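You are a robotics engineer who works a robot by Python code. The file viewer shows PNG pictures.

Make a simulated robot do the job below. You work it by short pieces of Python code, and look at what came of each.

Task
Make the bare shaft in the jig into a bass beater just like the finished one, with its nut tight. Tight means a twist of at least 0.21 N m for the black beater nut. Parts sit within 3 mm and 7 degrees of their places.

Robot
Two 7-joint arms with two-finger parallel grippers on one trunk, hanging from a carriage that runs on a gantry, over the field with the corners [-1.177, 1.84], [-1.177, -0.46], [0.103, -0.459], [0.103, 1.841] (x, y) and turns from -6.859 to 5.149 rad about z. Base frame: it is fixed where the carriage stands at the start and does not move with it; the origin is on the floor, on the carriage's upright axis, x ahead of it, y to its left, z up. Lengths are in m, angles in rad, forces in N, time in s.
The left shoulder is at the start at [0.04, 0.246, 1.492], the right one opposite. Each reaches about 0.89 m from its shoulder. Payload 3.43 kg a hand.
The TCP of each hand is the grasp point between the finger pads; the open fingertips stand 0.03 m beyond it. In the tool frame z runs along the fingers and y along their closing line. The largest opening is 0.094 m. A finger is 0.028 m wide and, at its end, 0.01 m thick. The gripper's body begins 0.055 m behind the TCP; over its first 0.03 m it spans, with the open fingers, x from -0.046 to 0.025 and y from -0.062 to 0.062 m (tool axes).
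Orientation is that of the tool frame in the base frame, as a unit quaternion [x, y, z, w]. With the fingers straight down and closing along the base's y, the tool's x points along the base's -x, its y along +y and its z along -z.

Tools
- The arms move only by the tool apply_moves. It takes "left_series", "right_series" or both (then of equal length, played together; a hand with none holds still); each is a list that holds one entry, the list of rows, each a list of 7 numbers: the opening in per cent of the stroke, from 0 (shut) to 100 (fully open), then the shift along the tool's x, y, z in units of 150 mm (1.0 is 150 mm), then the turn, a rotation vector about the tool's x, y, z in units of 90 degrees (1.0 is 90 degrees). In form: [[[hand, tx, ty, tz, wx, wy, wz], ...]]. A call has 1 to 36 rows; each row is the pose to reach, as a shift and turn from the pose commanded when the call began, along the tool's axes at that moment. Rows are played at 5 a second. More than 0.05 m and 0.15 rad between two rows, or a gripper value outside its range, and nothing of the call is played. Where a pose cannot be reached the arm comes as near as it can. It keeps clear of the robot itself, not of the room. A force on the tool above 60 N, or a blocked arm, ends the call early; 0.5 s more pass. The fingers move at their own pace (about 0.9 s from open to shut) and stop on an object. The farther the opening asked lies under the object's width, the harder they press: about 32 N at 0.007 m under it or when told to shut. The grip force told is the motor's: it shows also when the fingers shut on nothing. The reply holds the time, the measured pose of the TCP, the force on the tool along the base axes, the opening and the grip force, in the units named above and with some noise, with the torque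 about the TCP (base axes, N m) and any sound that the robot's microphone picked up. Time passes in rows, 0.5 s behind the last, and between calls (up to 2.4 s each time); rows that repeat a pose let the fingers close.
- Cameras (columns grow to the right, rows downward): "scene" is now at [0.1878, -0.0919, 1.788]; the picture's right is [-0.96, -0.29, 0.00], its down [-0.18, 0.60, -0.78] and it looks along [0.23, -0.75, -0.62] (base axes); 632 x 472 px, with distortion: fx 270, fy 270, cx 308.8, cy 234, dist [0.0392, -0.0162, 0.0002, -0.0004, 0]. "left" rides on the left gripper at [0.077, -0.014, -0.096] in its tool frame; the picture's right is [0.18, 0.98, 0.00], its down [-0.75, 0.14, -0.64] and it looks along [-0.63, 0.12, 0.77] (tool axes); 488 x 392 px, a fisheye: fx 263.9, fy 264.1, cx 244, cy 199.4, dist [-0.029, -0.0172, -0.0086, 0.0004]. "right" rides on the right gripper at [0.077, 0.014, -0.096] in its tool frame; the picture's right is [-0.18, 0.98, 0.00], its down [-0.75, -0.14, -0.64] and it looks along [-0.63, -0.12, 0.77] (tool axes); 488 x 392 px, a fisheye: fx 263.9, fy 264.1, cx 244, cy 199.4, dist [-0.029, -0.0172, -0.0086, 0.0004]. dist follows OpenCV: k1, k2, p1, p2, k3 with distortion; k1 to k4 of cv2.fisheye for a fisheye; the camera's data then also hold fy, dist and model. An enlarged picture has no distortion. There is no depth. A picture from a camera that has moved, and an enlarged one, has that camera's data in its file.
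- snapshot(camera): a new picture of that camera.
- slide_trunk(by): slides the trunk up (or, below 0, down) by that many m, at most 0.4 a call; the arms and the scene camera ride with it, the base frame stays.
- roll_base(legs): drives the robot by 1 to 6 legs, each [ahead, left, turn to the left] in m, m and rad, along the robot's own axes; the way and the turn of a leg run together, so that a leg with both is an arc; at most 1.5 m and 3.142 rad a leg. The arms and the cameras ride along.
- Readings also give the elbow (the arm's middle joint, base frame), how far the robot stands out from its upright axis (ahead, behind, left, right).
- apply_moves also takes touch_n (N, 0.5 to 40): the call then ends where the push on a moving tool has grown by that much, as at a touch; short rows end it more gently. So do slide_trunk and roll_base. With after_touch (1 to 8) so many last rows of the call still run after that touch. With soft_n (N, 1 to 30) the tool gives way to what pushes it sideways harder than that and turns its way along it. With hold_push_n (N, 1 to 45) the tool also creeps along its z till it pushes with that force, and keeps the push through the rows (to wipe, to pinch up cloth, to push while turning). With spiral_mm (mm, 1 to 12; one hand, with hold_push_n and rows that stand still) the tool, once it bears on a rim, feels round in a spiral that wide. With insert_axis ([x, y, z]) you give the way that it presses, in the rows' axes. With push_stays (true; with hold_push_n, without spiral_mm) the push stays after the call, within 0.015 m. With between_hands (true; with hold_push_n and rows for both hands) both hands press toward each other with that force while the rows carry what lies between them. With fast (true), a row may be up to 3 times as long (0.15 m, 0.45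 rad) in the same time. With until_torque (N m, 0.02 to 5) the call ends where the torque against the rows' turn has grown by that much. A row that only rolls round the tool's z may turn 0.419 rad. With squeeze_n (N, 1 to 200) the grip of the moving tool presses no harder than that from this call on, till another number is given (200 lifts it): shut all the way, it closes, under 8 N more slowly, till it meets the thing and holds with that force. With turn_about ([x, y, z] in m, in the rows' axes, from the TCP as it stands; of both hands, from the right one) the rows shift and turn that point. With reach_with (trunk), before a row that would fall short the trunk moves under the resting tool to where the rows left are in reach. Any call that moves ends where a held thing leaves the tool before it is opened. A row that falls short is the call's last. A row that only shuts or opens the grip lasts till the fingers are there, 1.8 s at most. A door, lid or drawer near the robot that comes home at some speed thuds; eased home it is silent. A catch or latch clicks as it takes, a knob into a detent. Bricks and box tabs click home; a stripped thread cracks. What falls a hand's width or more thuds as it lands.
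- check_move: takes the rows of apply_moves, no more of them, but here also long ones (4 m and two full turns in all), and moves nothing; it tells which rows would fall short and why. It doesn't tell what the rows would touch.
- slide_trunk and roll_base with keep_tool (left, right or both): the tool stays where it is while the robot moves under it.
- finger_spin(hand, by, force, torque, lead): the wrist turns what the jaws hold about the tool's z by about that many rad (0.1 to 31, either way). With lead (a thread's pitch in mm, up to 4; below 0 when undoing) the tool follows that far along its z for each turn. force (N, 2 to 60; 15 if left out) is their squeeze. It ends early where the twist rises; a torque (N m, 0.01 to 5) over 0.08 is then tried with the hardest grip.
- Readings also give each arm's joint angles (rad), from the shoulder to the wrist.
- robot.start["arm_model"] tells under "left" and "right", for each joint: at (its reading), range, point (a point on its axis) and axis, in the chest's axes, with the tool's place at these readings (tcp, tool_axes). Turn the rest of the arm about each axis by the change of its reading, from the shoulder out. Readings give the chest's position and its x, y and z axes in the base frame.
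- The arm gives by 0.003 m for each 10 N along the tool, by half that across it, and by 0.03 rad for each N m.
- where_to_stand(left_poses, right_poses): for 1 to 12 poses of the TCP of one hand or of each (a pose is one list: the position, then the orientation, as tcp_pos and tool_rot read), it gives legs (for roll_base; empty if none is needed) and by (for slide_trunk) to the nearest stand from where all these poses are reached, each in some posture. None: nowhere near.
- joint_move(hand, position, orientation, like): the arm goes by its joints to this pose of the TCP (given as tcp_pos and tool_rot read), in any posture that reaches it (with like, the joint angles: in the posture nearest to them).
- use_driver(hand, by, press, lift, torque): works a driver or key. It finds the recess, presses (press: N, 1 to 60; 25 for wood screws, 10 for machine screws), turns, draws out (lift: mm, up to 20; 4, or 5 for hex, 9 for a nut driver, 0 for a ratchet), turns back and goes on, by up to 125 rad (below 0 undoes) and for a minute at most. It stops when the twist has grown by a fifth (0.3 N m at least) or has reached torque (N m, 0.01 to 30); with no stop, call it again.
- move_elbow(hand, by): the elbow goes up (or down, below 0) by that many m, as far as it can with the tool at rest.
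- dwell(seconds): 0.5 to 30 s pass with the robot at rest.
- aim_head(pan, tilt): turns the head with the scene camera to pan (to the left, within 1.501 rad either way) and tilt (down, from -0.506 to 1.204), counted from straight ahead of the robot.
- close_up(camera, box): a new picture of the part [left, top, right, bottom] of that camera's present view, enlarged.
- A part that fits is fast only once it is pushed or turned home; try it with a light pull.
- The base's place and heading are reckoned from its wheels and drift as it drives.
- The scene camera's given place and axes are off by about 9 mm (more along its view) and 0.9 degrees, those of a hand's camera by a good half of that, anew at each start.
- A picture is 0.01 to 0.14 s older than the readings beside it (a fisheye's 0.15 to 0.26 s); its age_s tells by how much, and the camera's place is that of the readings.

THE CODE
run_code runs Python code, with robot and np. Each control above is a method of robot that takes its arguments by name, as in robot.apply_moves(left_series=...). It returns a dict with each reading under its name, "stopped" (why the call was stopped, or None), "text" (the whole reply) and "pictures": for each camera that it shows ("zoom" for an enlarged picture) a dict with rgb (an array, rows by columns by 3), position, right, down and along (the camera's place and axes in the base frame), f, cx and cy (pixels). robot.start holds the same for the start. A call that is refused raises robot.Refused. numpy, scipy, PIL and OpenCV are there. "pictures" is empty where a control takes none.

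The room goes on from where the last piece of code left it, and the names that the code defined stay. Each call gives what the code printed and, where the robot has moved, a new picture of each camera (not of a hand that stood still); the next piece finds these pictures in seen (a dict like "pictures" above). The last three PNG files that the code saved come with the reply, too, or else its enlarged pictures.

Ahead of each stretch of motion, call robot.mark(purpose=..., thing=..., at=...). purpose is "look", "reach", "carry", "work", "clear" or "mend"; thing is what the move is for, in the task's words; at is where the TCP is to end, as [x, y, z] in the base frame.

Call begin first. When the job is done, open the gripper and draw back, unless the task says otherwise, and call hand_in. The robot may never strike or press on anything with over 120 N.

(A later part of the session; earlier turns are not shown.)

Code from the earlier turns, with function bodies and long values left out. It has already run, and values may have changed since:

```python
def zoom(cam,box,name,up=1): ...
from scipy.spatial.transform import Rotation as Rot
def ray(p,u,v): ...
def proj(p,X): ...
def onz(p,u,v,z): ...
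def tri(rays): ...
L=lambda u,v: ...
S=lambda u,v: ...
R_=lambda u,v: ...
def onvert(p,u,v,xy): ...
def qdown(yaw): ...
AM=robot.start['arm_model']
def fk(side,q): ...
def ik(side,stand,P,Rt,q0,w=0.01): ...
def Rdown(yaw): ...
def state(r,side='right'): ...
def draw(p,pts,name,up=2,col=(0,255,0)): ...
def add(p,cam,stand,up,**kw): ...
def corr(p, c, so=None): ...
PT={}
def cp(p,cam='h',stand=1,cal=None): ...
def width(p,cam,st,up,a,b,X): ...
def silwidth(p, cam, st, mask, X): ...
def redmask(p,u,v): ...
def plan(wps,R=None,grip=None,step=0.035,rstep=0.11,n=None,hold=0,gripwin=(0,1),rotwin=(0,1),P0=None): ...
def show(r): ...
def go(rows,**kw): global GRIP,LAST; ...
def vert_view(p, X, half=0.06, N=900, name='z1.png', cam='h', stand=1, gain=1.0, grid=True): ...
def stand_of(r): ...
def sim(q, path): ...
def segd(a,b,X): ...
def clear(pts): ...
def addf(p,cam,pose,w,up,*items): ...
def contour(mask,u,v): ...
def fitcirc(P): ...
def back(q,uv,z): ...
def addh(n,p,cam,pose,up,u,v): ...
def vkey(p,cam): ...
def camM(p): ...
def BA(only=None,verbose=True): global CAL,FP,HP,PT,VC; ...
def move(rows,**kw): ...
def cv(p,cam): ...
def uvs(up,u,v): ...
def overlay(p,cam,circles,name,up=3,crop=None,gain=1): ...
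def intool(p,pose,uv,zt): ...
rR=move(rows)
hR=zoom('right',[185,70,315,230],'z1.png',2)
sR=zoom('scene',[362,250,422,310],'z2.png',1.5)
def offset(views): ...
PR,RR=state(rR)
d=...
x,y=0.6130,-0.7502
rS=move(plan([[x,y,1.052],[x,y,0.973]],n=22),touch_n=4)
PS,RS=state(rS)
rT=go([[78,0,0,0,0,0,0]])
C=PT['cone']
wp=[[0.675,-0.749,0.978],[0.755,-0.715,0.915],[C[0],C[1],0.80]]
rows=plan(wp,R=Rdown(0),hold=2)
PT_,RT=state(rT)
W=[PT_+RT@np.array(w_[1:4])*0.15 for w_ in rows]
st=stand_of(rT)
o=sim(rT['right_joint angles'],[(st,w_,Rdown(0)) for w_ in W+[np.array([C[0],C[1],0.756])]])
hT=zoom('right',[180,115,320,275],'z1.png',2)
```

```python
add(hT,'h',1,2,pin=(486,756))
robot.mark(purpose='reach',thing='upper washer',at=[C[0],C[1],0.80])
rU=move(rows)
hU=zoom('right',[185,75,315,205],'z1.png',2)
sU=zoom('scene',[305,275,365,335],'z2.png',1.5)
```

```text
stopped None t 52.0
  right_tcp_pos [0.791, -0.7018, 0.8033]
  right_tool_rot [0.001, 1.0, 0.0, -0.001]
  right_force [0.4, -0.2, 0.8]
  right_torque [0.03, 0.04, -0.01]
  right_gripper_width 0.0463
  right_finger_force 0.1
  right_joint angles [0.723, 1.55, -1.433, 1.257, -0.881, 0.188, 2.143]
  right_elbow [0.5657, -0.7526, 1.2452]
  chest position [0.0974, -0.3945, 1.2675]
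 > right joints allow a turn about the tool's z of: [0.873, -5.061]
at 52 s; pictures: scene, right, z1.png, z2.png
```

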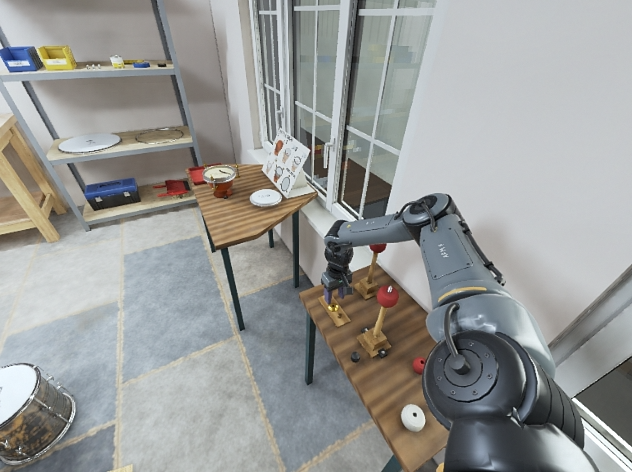

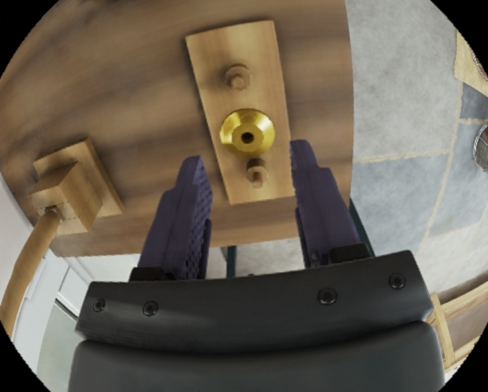

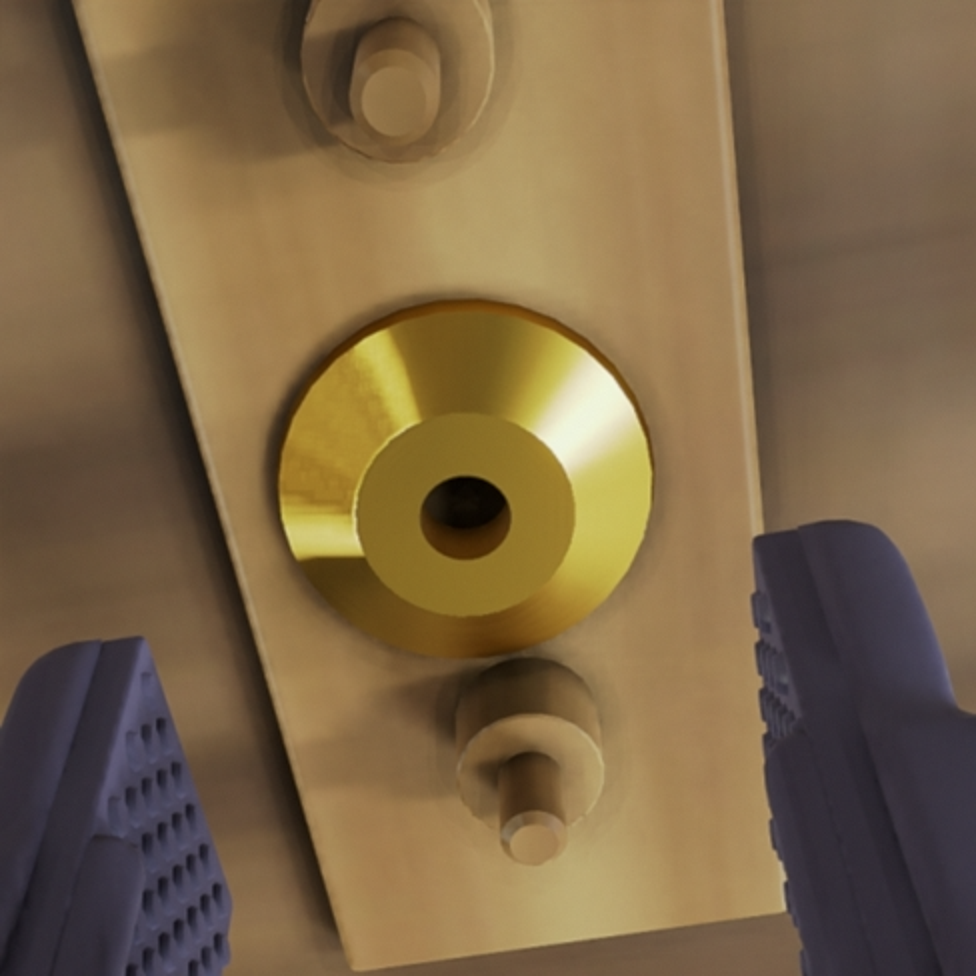

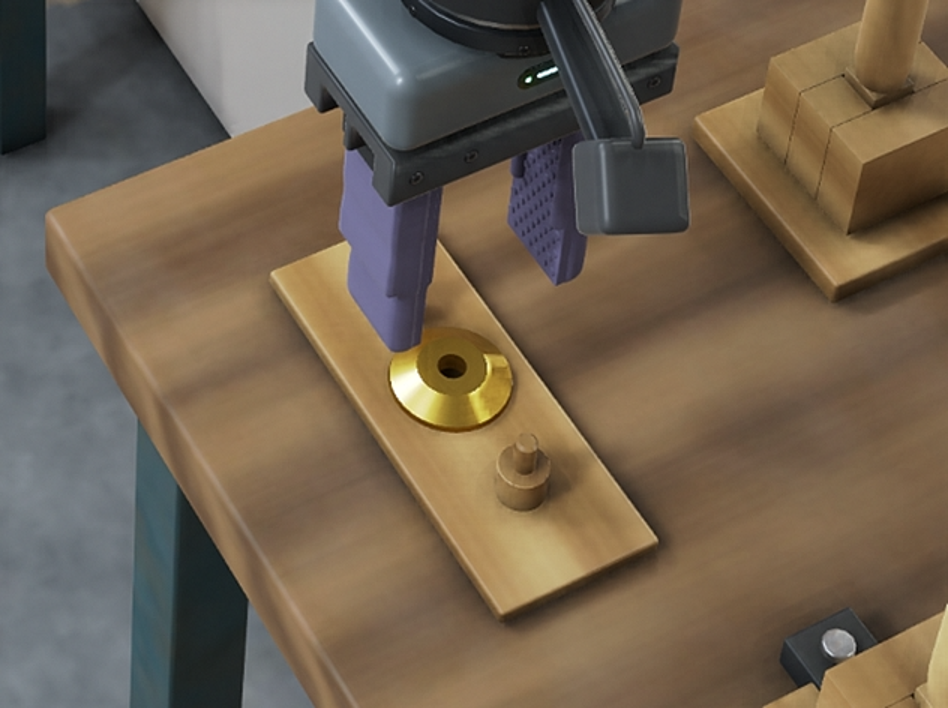

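```python
add(hU,'h',1,2,cone=(465.5,517.5),peg1=(534,843),peg2=(394,101),rk1=(352,969))
add(sU,'s',1,1.5,cone=(451,366),peg2=(527,441),rk2=(657,540),boltf=(838,642))
BA(only=['cone','peg1','peg2','rk1','pin'])
C=onz(cp(hU),*uvs(2,465.5,517.5),PT['cone'][2]);print(C)
robot.mark(purpose='reach',thing='upper washer',at=[C[0],C[1],0.756])
rV=move(plan([[C[0],C[1],0.78],[C[0],C[1],0.7525]],n=14),touch_n=3)
hV=zoom('right',[190,115,310,235],'z1.png',2)
sV=zoom('scene',[305,275,365,335],'z2.png',1.5)
```

```text
cal [-0.0031 -0.0038  0.0019  0.0067 -0.003  -0.0067 -0.0005  0.0102 -0.0032  0.007   0.0125 -0.0154  0.0001  0.0017 -0.0013] 
sd [0.0003 0.0004 0.0007 0.0017 0.0017 0.0015 0.0013 0.0012 0.0012 0.0012 0.0014 0.0013 0.0015 0.0019 0.002 ] 
finger [0.0137 0.0011 0.0297 1.    ] rms 0.58 tool obs [0.8 1.6 1.8 1.1 0.6 2.3 1.  0.3 0.7 1.  1.1 0.2 1.5 0.9 2.  0.7 0.5 0.5 2.2 0.2 0.7 0.6 1.1 1.2 2.6 1.2 0.3 3.5]
held {'w1': array([ 0.0004, -0.0003,  0.0234])} [0.0006 0.0003 0.0006]
cone [ 0.7908 -0.7015  0.7334] [0.0005 0.0003 0.0008] [0.  0.2 0.5 2.8 0.9 0.3 0.7 0.3 0.3 0.6 0.3 0.2 0.2 0.4 0.6 0.4]
peg1 [ 0.8193 -0.6994  0.7503] [0.0005 0.0004 0.0008] [0.3 2.8 1.7 0.5 0.9 0.6 0.6 0.4 0.4 0.2]
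peg2 [ 0.7475 -0.6996  0.7494] [0.0006 0.0004 0.0009] [0.1 0.8 0.5 0.8 0.4 0.8 0.3 0.4]
pin [ 0.6132 -0.7502  0.9976] [0.0005 0.0004 0.0009] [1.  0.9 0.3 0.2 0.6 0.3 0.3 0.7 0.3 0.6 0.3 0.4]
rk1 [ 0.8525 -0.7266  0.7261] [0.0006 0.0005 0.001 ] [0.3 1.8 1.3 0.5 0.1 0.9 0.3 0.5]
[ 0.7912 -0.7028  0.7334]
stopped stopped in row 14 (right hand): the force on the tool changed by as much as was asked; the commanded pose now lies on the row's line, as far along as the tool got t 55.3
  right_tcp_pos [0.7901, -0.7048, 0.7555]
  right_tool_rot [0.001, 1.0, 0.0, -0.001]
  right_force [0.1, -0.4, 0.9]
  right_torque [-0.02, 0.0, -0.05]
  right_gripper_width 0.0463
  right_finger_force 0.1
  right_joint angles [0.654, 1.445, -1.461, 1.131, -0.787, 0.216, 2.14]
  right_elbow [0.5731, -0.7354, 1.212]
  chest position [0.0974, -0.3944, 1.2674]
 > right joints allow a turn about the tool's z of: [0.873, -5.236]
 > stopped in row 14 (right hand): the force on the tool changed by as much as was asked; the commanded pose now lies on the row's line, as far along as the tool got
at 55 s; pictures: scene, right, z1.png, z2.png
```

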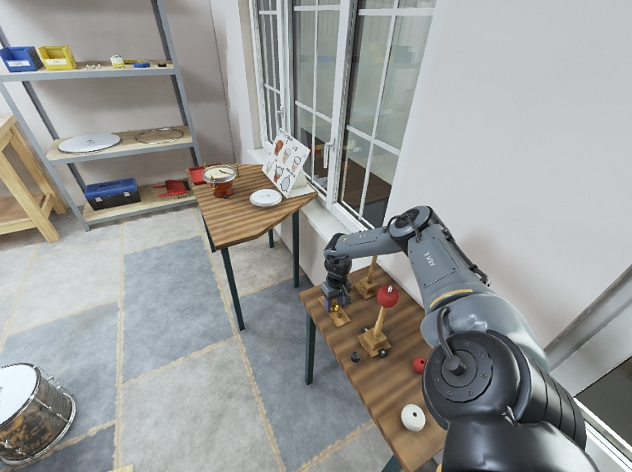

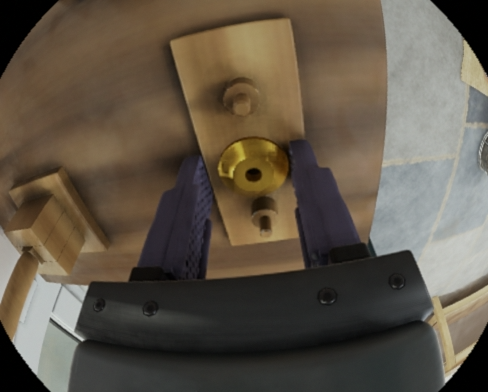

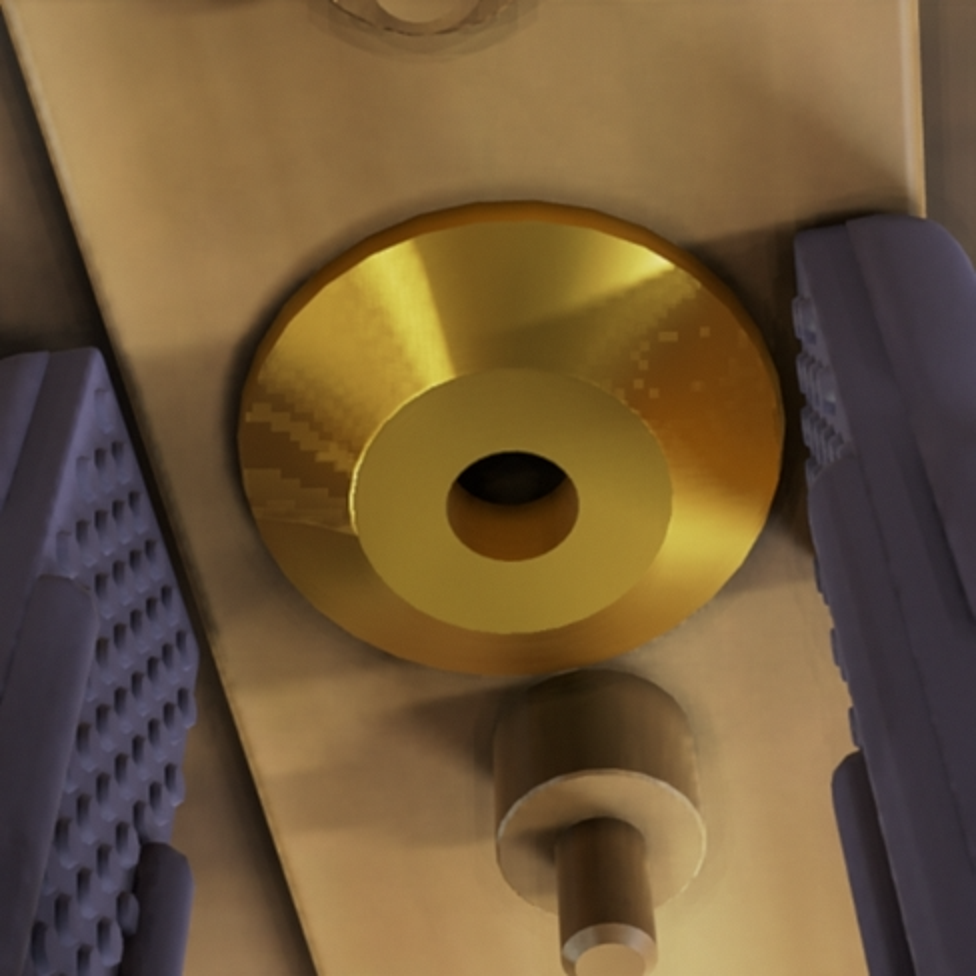

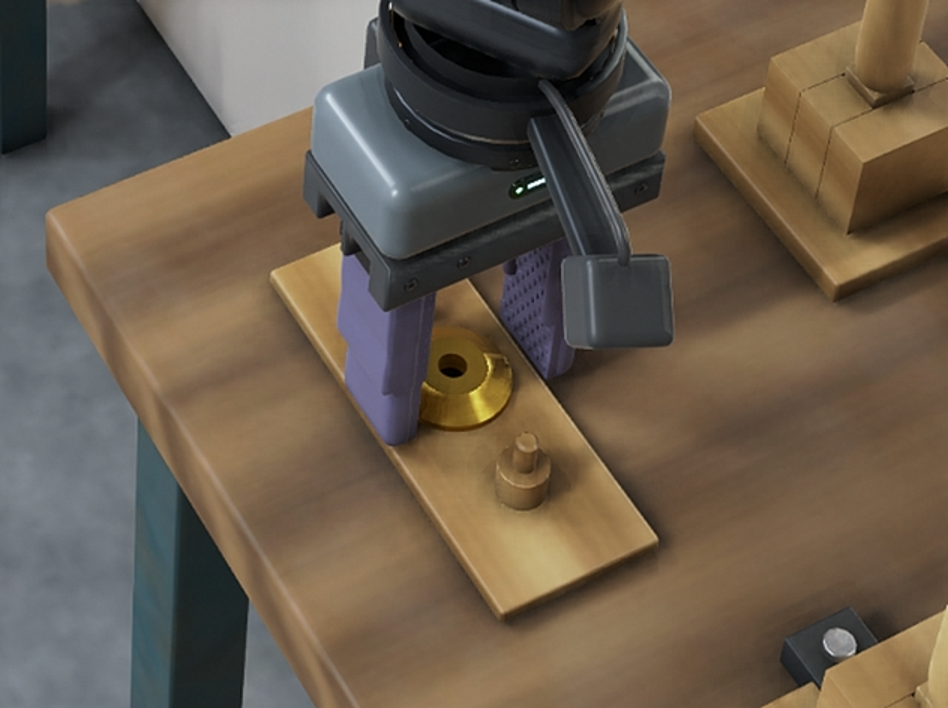

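```python
PV,RV=state(rV)
t=intool(hV,(PV,RV),uvs(2,513,506),0.0235);print(t)
robot.mark(purpose='reach',thing='upper washer',at=(PV+RV@np.array([t[0],t[1],0])).tolist())
row=[49,float(t[0]/0.15),float(t[1]/0.15),-0.0002/0.15,0,0,0]
rW=go([row,row])
hW=zoom('right',[190,115,310,235],'z1.png',2)
sW=zoom('scene',[305,275,365,335],'z2.png',1.5)
```

```text
[-0.0027  0.0028  0.0235]
stopped None t 56.0
  right_tcp_pos [0.7932, -0.7006, 0.7556]
  right_tool_rot [0.001, 1.0, 0.0, -0.001]
  right_force [0.1, -0.6, 0.4]
  right_torque [-0.02, 0.0, 0.01]
  right_gripper_width 0.0463
  right_finger_force 0.1
  right_joint angles [0.663, 1.435, -1.457, 1.119, -0.798, 0.215, 2.133]
  right_elbow [0.5734, -0.7332, 1.2086]
  chest position [0.0974, -0.3943, 1.2674]
 > right joints allow a turn about the tool's z of: [0.873, -5.236]
at 56 s; pictures: scene, right, z1.png, z2.png
```

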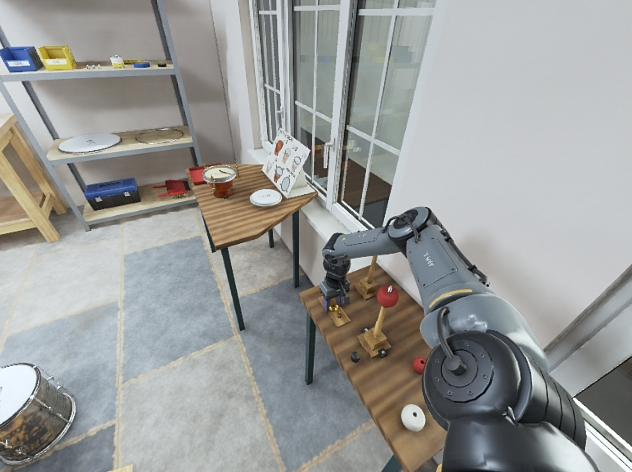

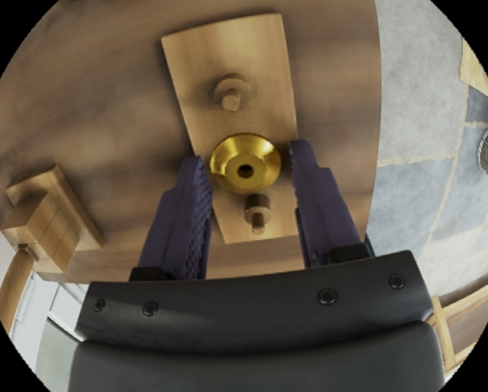

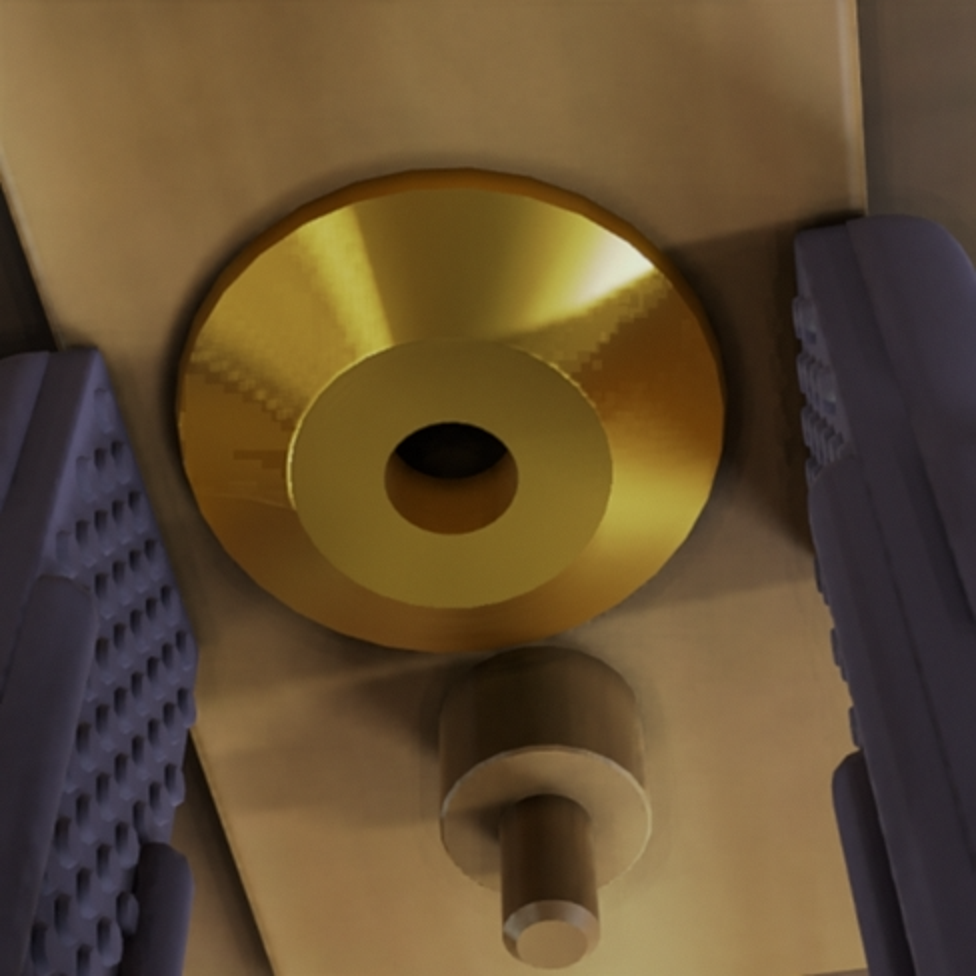

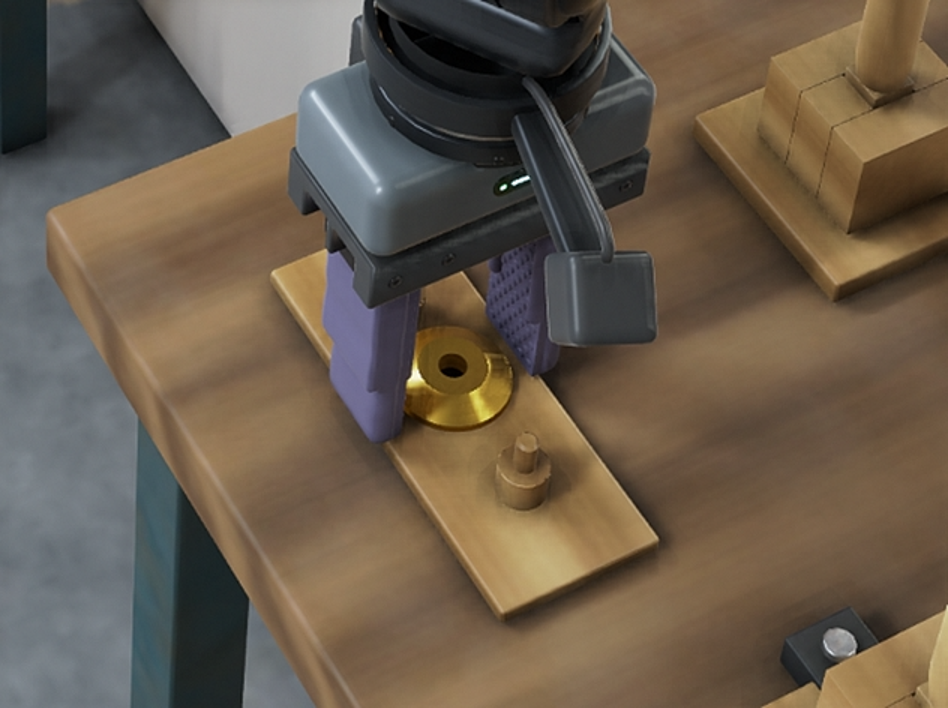

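```python
rX=go([[0,0,0,0.0003/0.15,0,0,0]]*5)
PX,RX=state(rX)
hX=zoom('right',[200,130,292,222],'z1.png',2)
sX=zoom('scene',[305,275,365,335],'z2.png',1.5)
```

```text
stopped None t 57.8
  right_tcp_pos [0.793, -0.7006, 0.7556]
  right_tool_rot [0.001, 1.0, -0.001, -0.002]
  right_force [-0.2, 1.0, 0.1]
  right_torque [0.01, 0.01, 0.03]
  right_gripper_width 0.0367
  right_finger_force 32.3
  right_joint angles [0.665, 1.433, -1.456, 1.117, -0.806, 0.211, 2.131]
  right_elbow [0.5746, -0.7319, 1.2069]
  chest position [0.0974, -0.3943, 1.2674]
 > right joints allow a turn about the tool's z of: [0.873, -5.236]
at 58 s; pictures: scene, right, z1.png, z2.png
```

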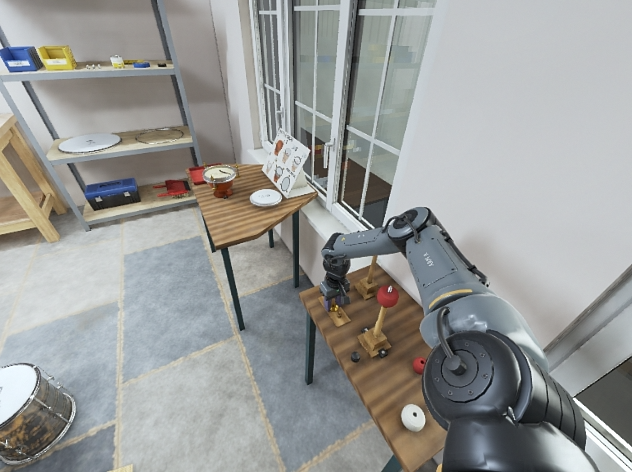

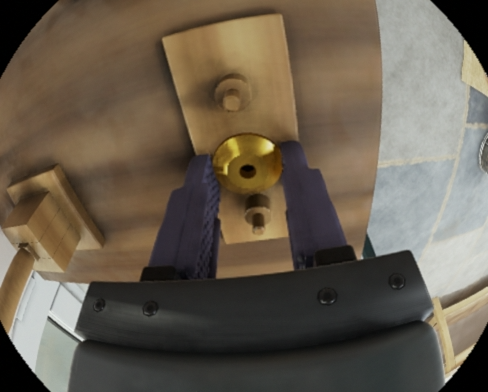

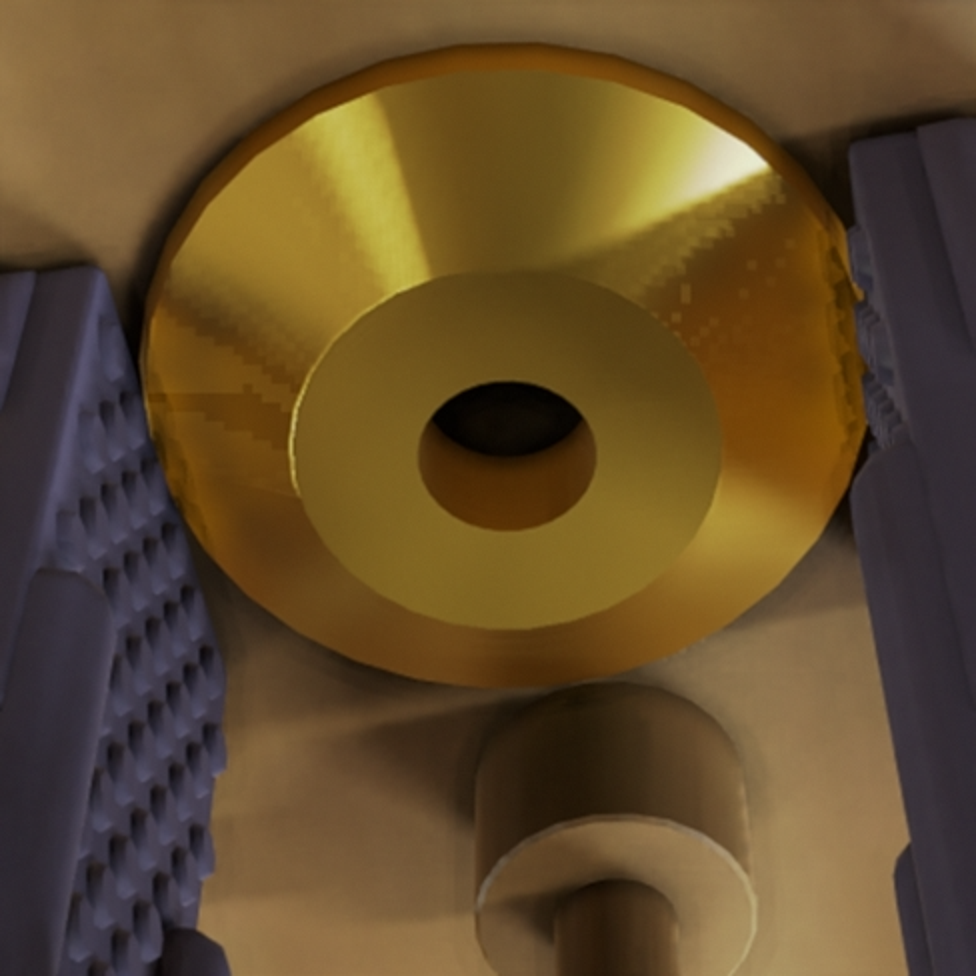

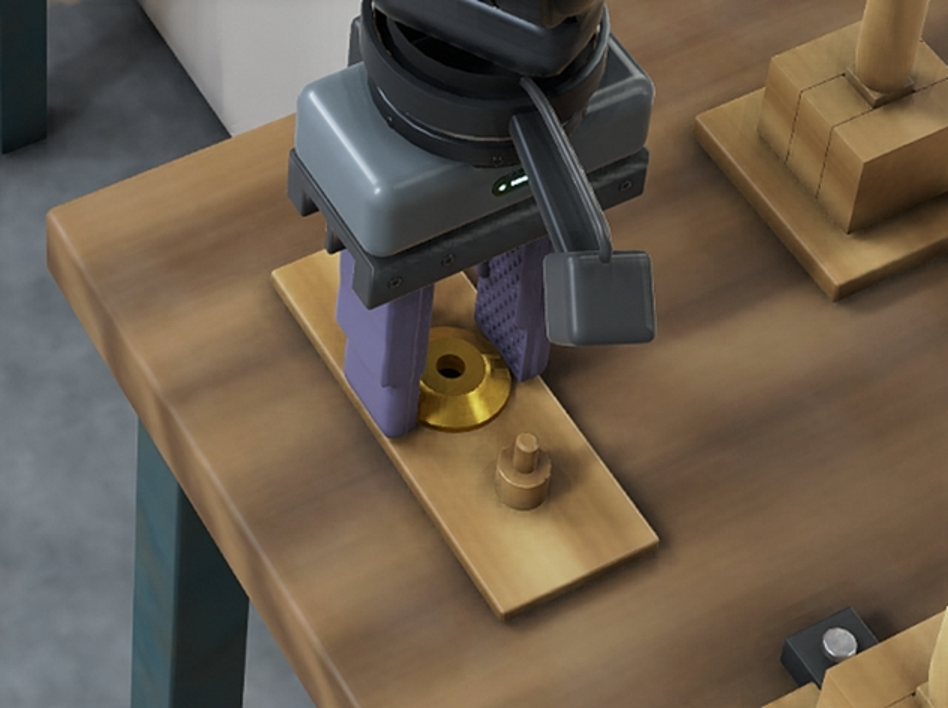

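```python
robot.mark(purpose='carry',thing='upper washer',at=[0.79,-0.701,0.795])
rY=move(plan([[PX[0]-0.001,PX[1],0.768],[0.790,-0.701,0.795]],n=6))
hY=zoom('right',[200,130,292,222],'z1.png',2)
sY=zoom('scene',[305,275,365,335],'z2.png',1.5)
```

```text
stopped None t 59.4
  right_tcp_pos [0.7919, -0.7016, 0.7943]
  right_tool_rot [0.002, 1.0, -0.002, -0.002]
  right_force [-0.4, -0.2, -0.1]
  right_torque [0.02, 0.04, -0.01]
  right_gripper_width 0.0367
  right_finger_force 32.4
  right_joint angles [0.696, 1.525, -1.415, 1.23, -0.876, 0.187, 2.138]
  right_elbow [0.5649, -0.7489, 1.2338]
  chest position [0.0974, -0.3944, 1.2674]
 > right joints allow a turn about the tool's z of: [0.873, -5.061]
at 59 s; pictures: scene, right, z1.png, z2.png
```

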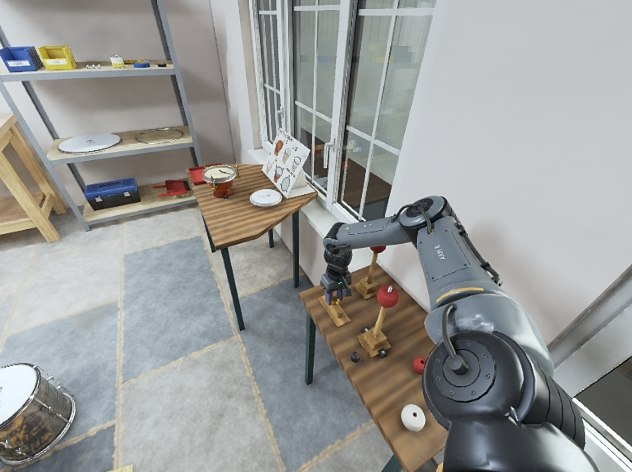

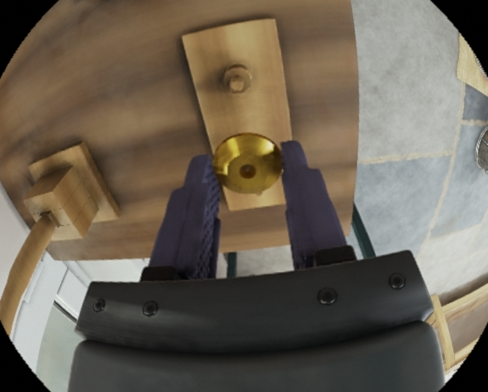

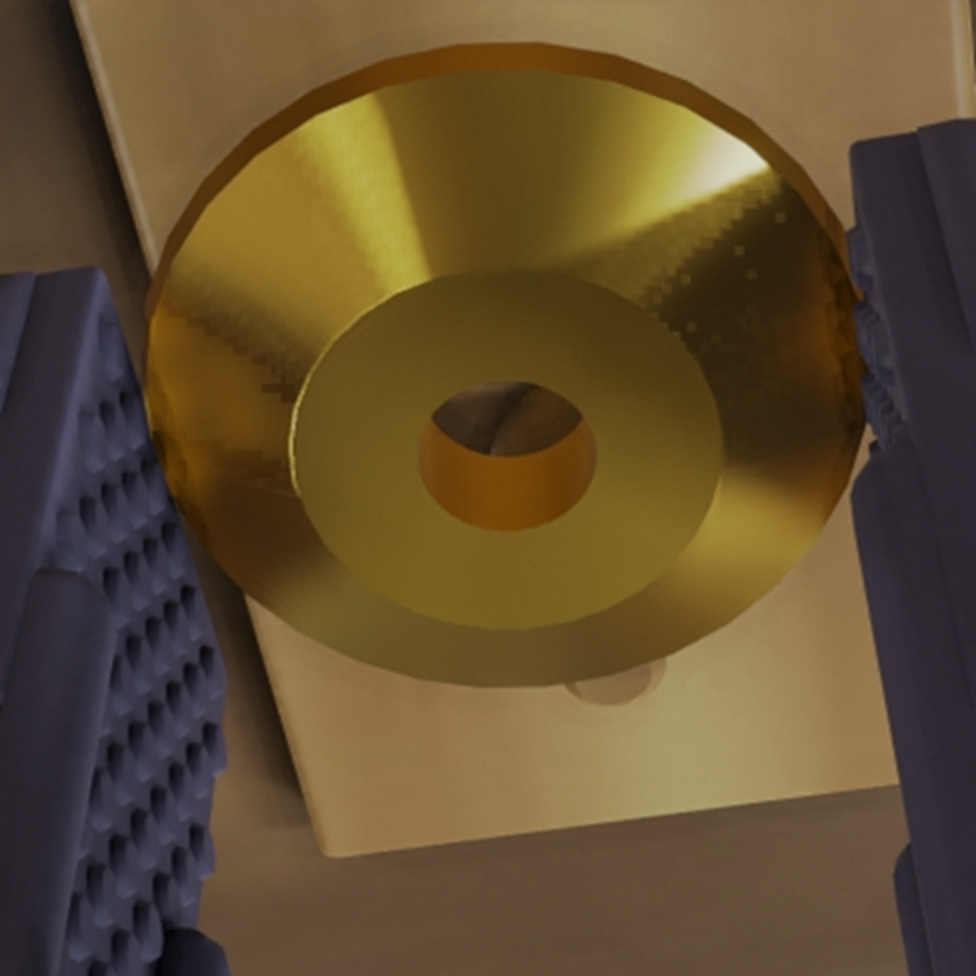

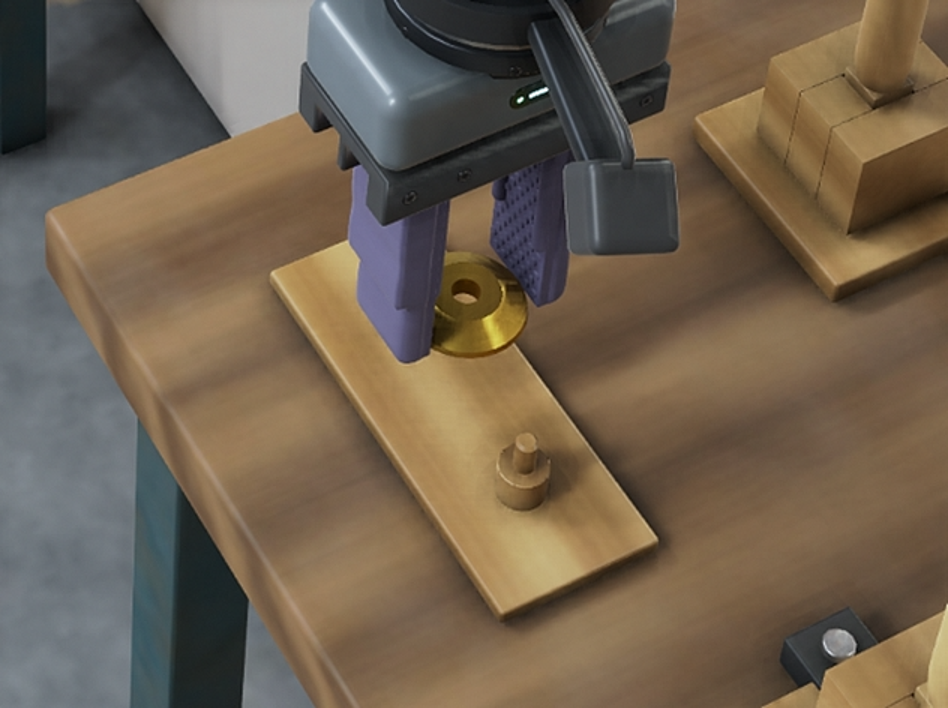

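```python
PY,RY=state(rY)
h2=intool(hY,(PY,RY),uvs(2,507,456),0.0232);print(h2)
T=np.array([0.6132,-0.7493])-np.array([-h2[0],h2[1]]);print(T)
rows=plan([[0.775,-0.705,0.92],[0.71,-0.727,1.045],[T[0],T[1],1.072]],R=Rdown(0),hold=2)
robot.mark(purpose='carry',thing='upper washer',at=[T[0],T[1],1.072])
rZ=move(rows)
hZ=zoom('right',[203,100,291,188],'z1.png',2)
sZ=zoom('scene',[365,250,425,310],'z2.png',1.5)
```

```text
[ 0.0032 -0.0003  0.0232]
[ 0.6164 -0.749 ]
stopped None t 63.0
  right_tcp_pos [0.6147, -0.7503, 1.0734]
  right_tool_rot [0.0, 1.0, 0.001, 0.003]
  right_force [-0.6, 0.2, 0.1]
  right_torque [0.01, -0.02, 0.0]
  right_gripper_width 0.0367
  right_finger_force 32.1
  right_joint angles [0.908, 2.436, -1.225, 2.131, -1.196, 0.344, 2.218]
  right_elbow [0.3469, -0.8374, 1.423]
  chest position [0.0976, -0.3942, 1.2671]
 > right joints allow a turn about the tool's z of: [0.698, -5.236]
at 63 s; pictures: scene, right, z1.png, z2.png
```

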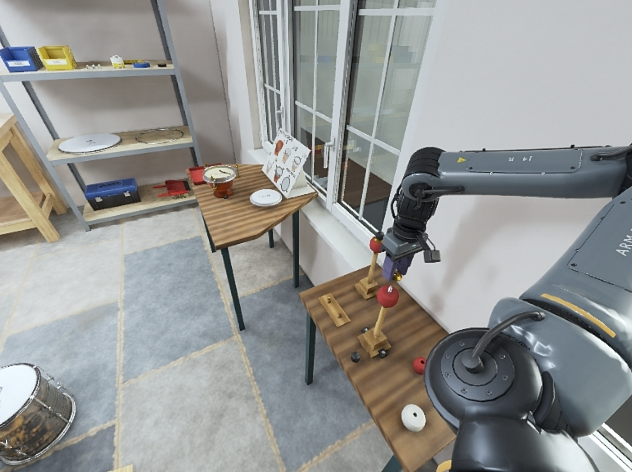

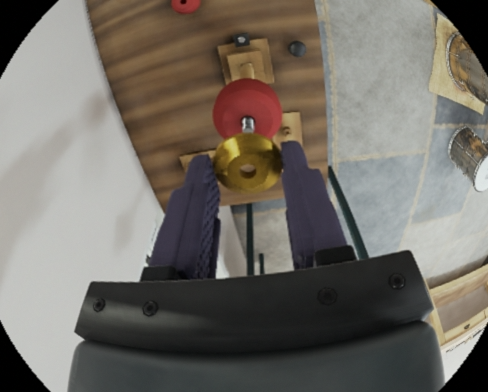

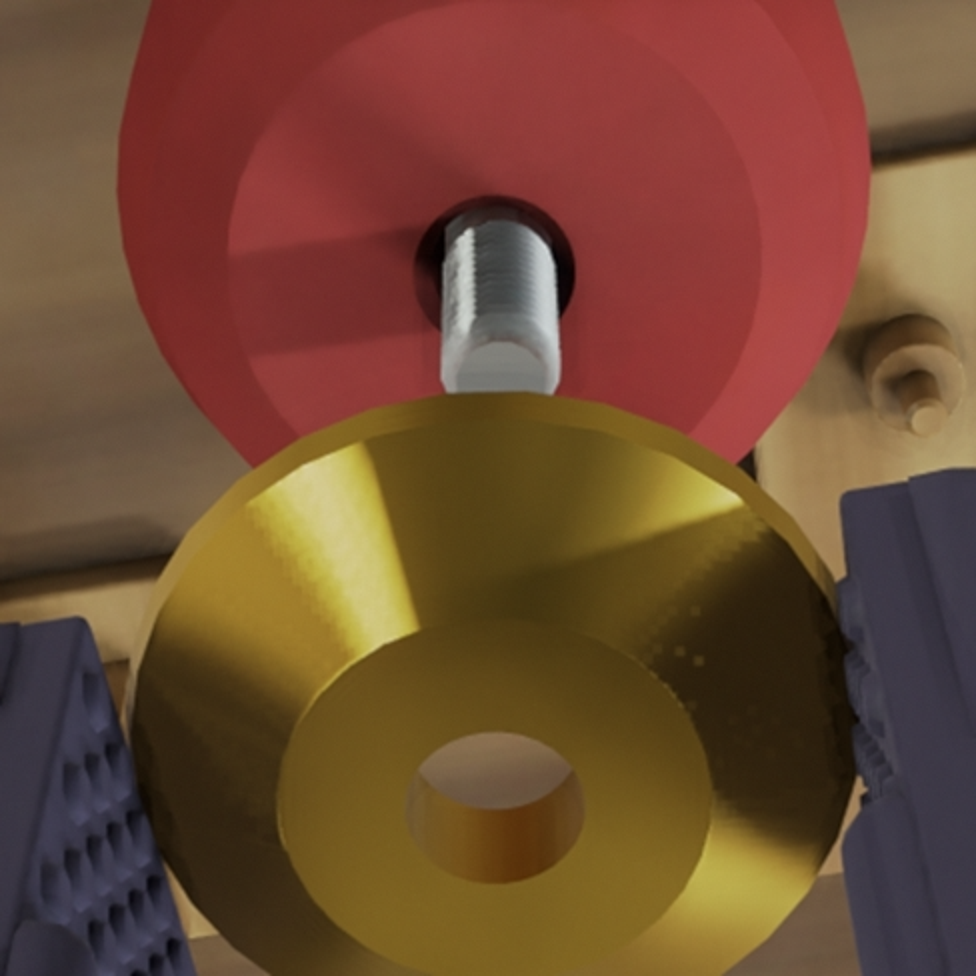

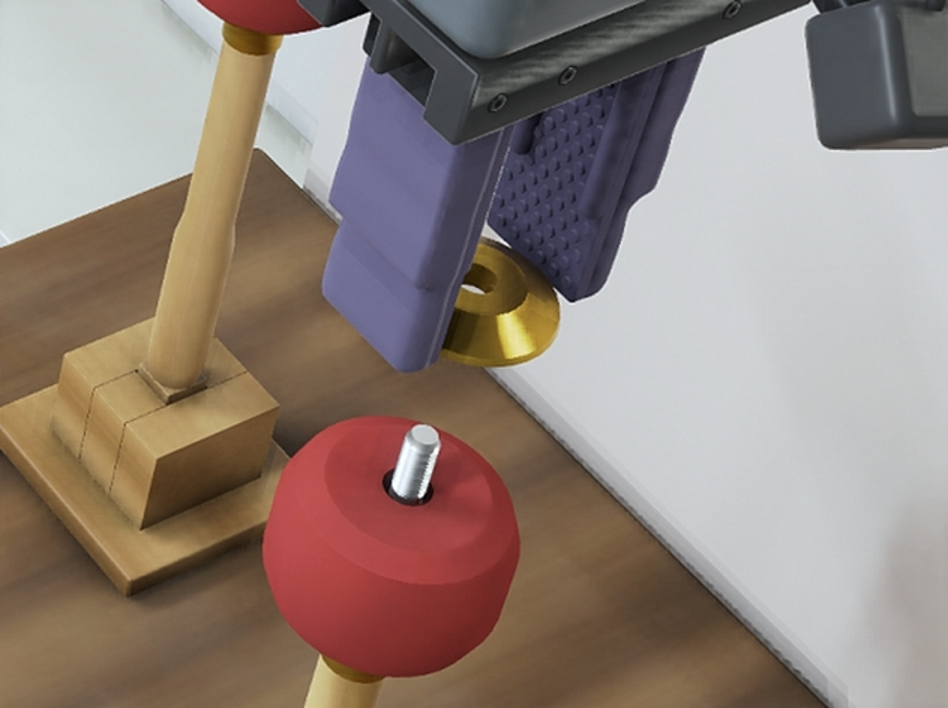

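```python
PZ,RZ=state(rZ)
d=offset([(hZ,'h',uvs(2,501,381),0.9976,uvs(2,495.5,807),PZ[2]-0.0232),(sZ,'s',uvs(1.5,423,434),0.9976,uvs(1.5,477,279),PZ[2]-0.0232)])
print(d,PZ[:2]+d)
```

```text
h pin [ 0.6142 -0.7503  0.9976] part [ 0.6126 -0.7507  1.0502] across 0.00067 along 0.00154
s pin [ 0.6135 -0.7501  0.9976] part [ 0.6117 -0.7498  1.0502] across 0.00122 along 0.00127
[0.0012 0.0005] [ 0.6159 -0.7498]
at 63 s; pictures: none, as the robot has not moved
```

```python
x,y=0.6157,-0.7500
robot.mark(purpose='carry',thing='upper washer',at=[x,y,1.0076])
r1=move(plan([[x,y,1.048],[x,y,1.003]],n=18),touch_n=3)
h1=zoom('right',[190,120,310,240],'z1.png',2)
s1=zoom('scene',[362,258,422,318],'z2.png',1.5)
```

```text
stopped stopped in row 17 (right hand): the force on the tool changed by as much as was asked; the commanded pose now lies on the row's line, as far along as the tool got t 66.9
  right_tcp_pos [0.615, -0.7487, 1.0092]
  right_tool_rot [0.0, 1.0, 0.0, 0.003]
  right_force [-0.7, -0.2, 1.0]
  right_torque [-0.03, 0.02, 0.01]
  right_gripper_width 0.0367
  right_finger_force 31.4
  right_joint angles [0.934, 2.351, -1.405, 2.122, -1.077, 0.206, 2.231]
  right_elbow [0.3696, -0.8425, 1.3972]
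  chest position [0.0975, -0.3944, 1.2671]
 > right joints allow a turn about the tool's z of: [0.698, -5.411]
 > stopped in row 17 (right hand): the force on the tool changed by as much as was asked; the commanded pose now lies on the row's line, as far along as the tool got
at 67 s; pictures: scene, right, z1.png, z2.png
```

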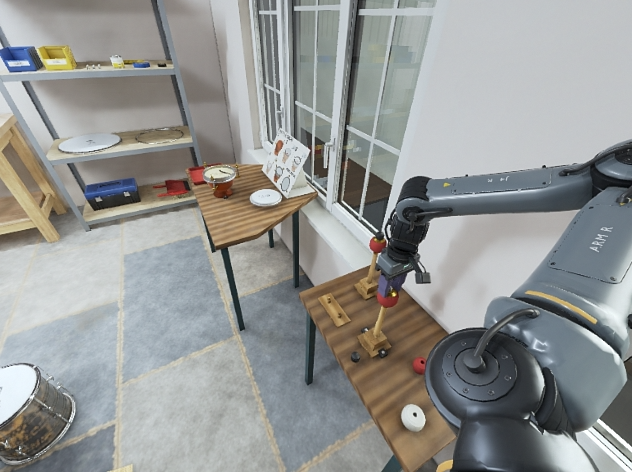

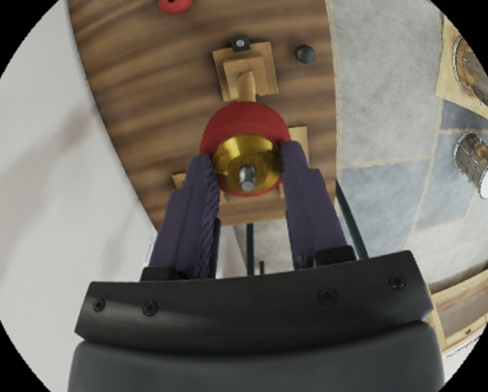

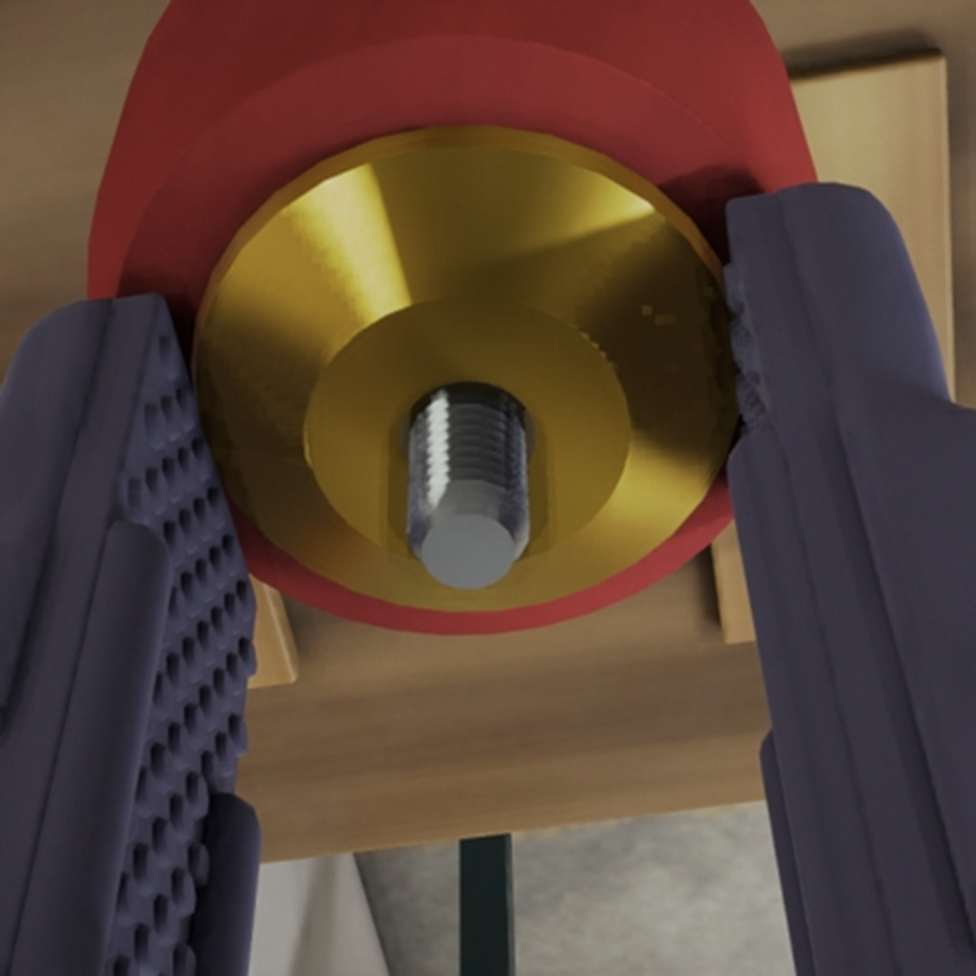

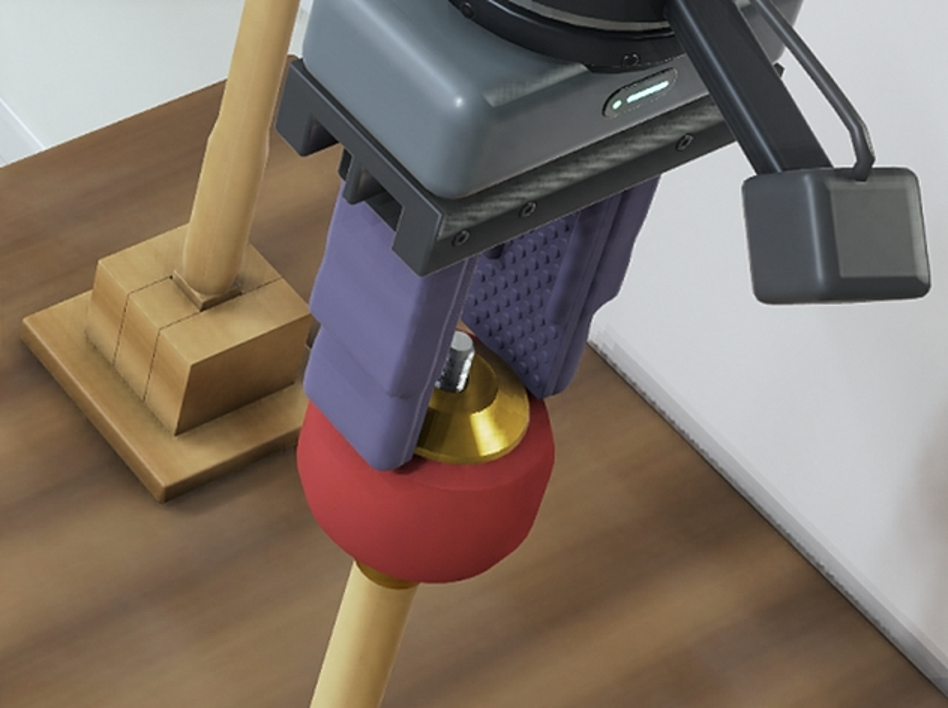

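```python
P1,R1=state(r1)
robot.mark(purpose='clear',thing='upper washer',at=P1.tolist())
r2=go([[54,0,0,0,0,0,0]])
s2=zoom('scene',[350,185,470,325],'z1.png',2)
def worldpts(r):
    st=stand_of(r);p,R,pts=fk('right',r['right_joint angles']);return pts@Rot.from_euler('z',st[2]).as_matrix().T+[st[0],st[1],st[3]]
def axes_of(q,st):
    m=AM['right'];R=np.eye(3);out=[]
    for i in range(7):
        a=np.array(m['axis'][i]);a=a/np.linalg.norm(a);out.append(R@a);R=R@Rot.from_rotvec(a*(q[i]-m['at'][i])).as_matrix()
    return np.array(out)@Rot.from_euler('z',st[2]).as_matrix().T
pts=worldpts(r2);ax=axes_of(r2['right_joint angles'],stand_of(r2));print(pts,ax)
P2,R2=state(r2)
t=np.linspace(0,2*np.pi,40)
def ring(c,a,r_):
    e=np.cross(a,[0.3,0.2,0.9]);e/=np.linalg.norm(e);f=np.cross(a,e);return list(c+r_*(np.outer(np.cos(t),e)+np.outer(np.sin(t),f)))
marks=[pts[4],pts[5],pts[6]]+[pts[5]+ax[5]*s for s in np.arange(-0.06,0.061,0.01)]+ring(pts[6],ax[6],0.04)+ring(pts[5]+ax[5]*0.04,ax[5],0.04)
draw(cp(s2,'s'),marks,'z1.png',2)
h2_=zoom('right',[190,120,310,240],'z2.png',2)
```

```text
stopped None t 67.9
  right_tcp_pos [0.6149, -0.7486, 1.0092]
  right_tool_rot [0.0, 1.0, 0.0, 0.002]
  right_force [-0.1, -1.1, 0.4]
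  right_torque [-0.04, 0.03, 0.0]
  right_gripper_width 0.0509
  right_finger_force 0.0
  right_joint angles [0.934, 2.351, -1.405, 2.122, -1.077, 0.206, 2.231]
  right_elbow [0.3714, -0.845, 1.3972]
  chest position [0.0974, -0.3943, 1.2671]
 > right joints allow a turn about the tool's z of: [0.698, -5.411]
[[ 0.2492 -0.4868  1.2671]
 [ 0.3014 -0.5378  1.2671]
 [ 0.3129 -0.6294  1.3096]
 [ 0.3697 -0.8434  1.3999]
 [ 0.6028 -0.7369  1.2759]
 [ 0.6129 -0.7496  1.1995]
 [ 0.6132 -0.7496  1.1445]] [[ 0.7151 -0.699   0.    ]
 [-0.4157 -0.4252 -0.804 ]
 [ 0.1129 -0.9013  0.4183]
 [ 0.261   0.4331  0.8627]
 [ 0.5983 -0.7739  0.2075]
 [ 0.7907  0.6122  0.0028]
 [ 0.004  -0.0007 -1.    ]]
at 68 s; pictures: scene, right, z1.png, z2.png
```

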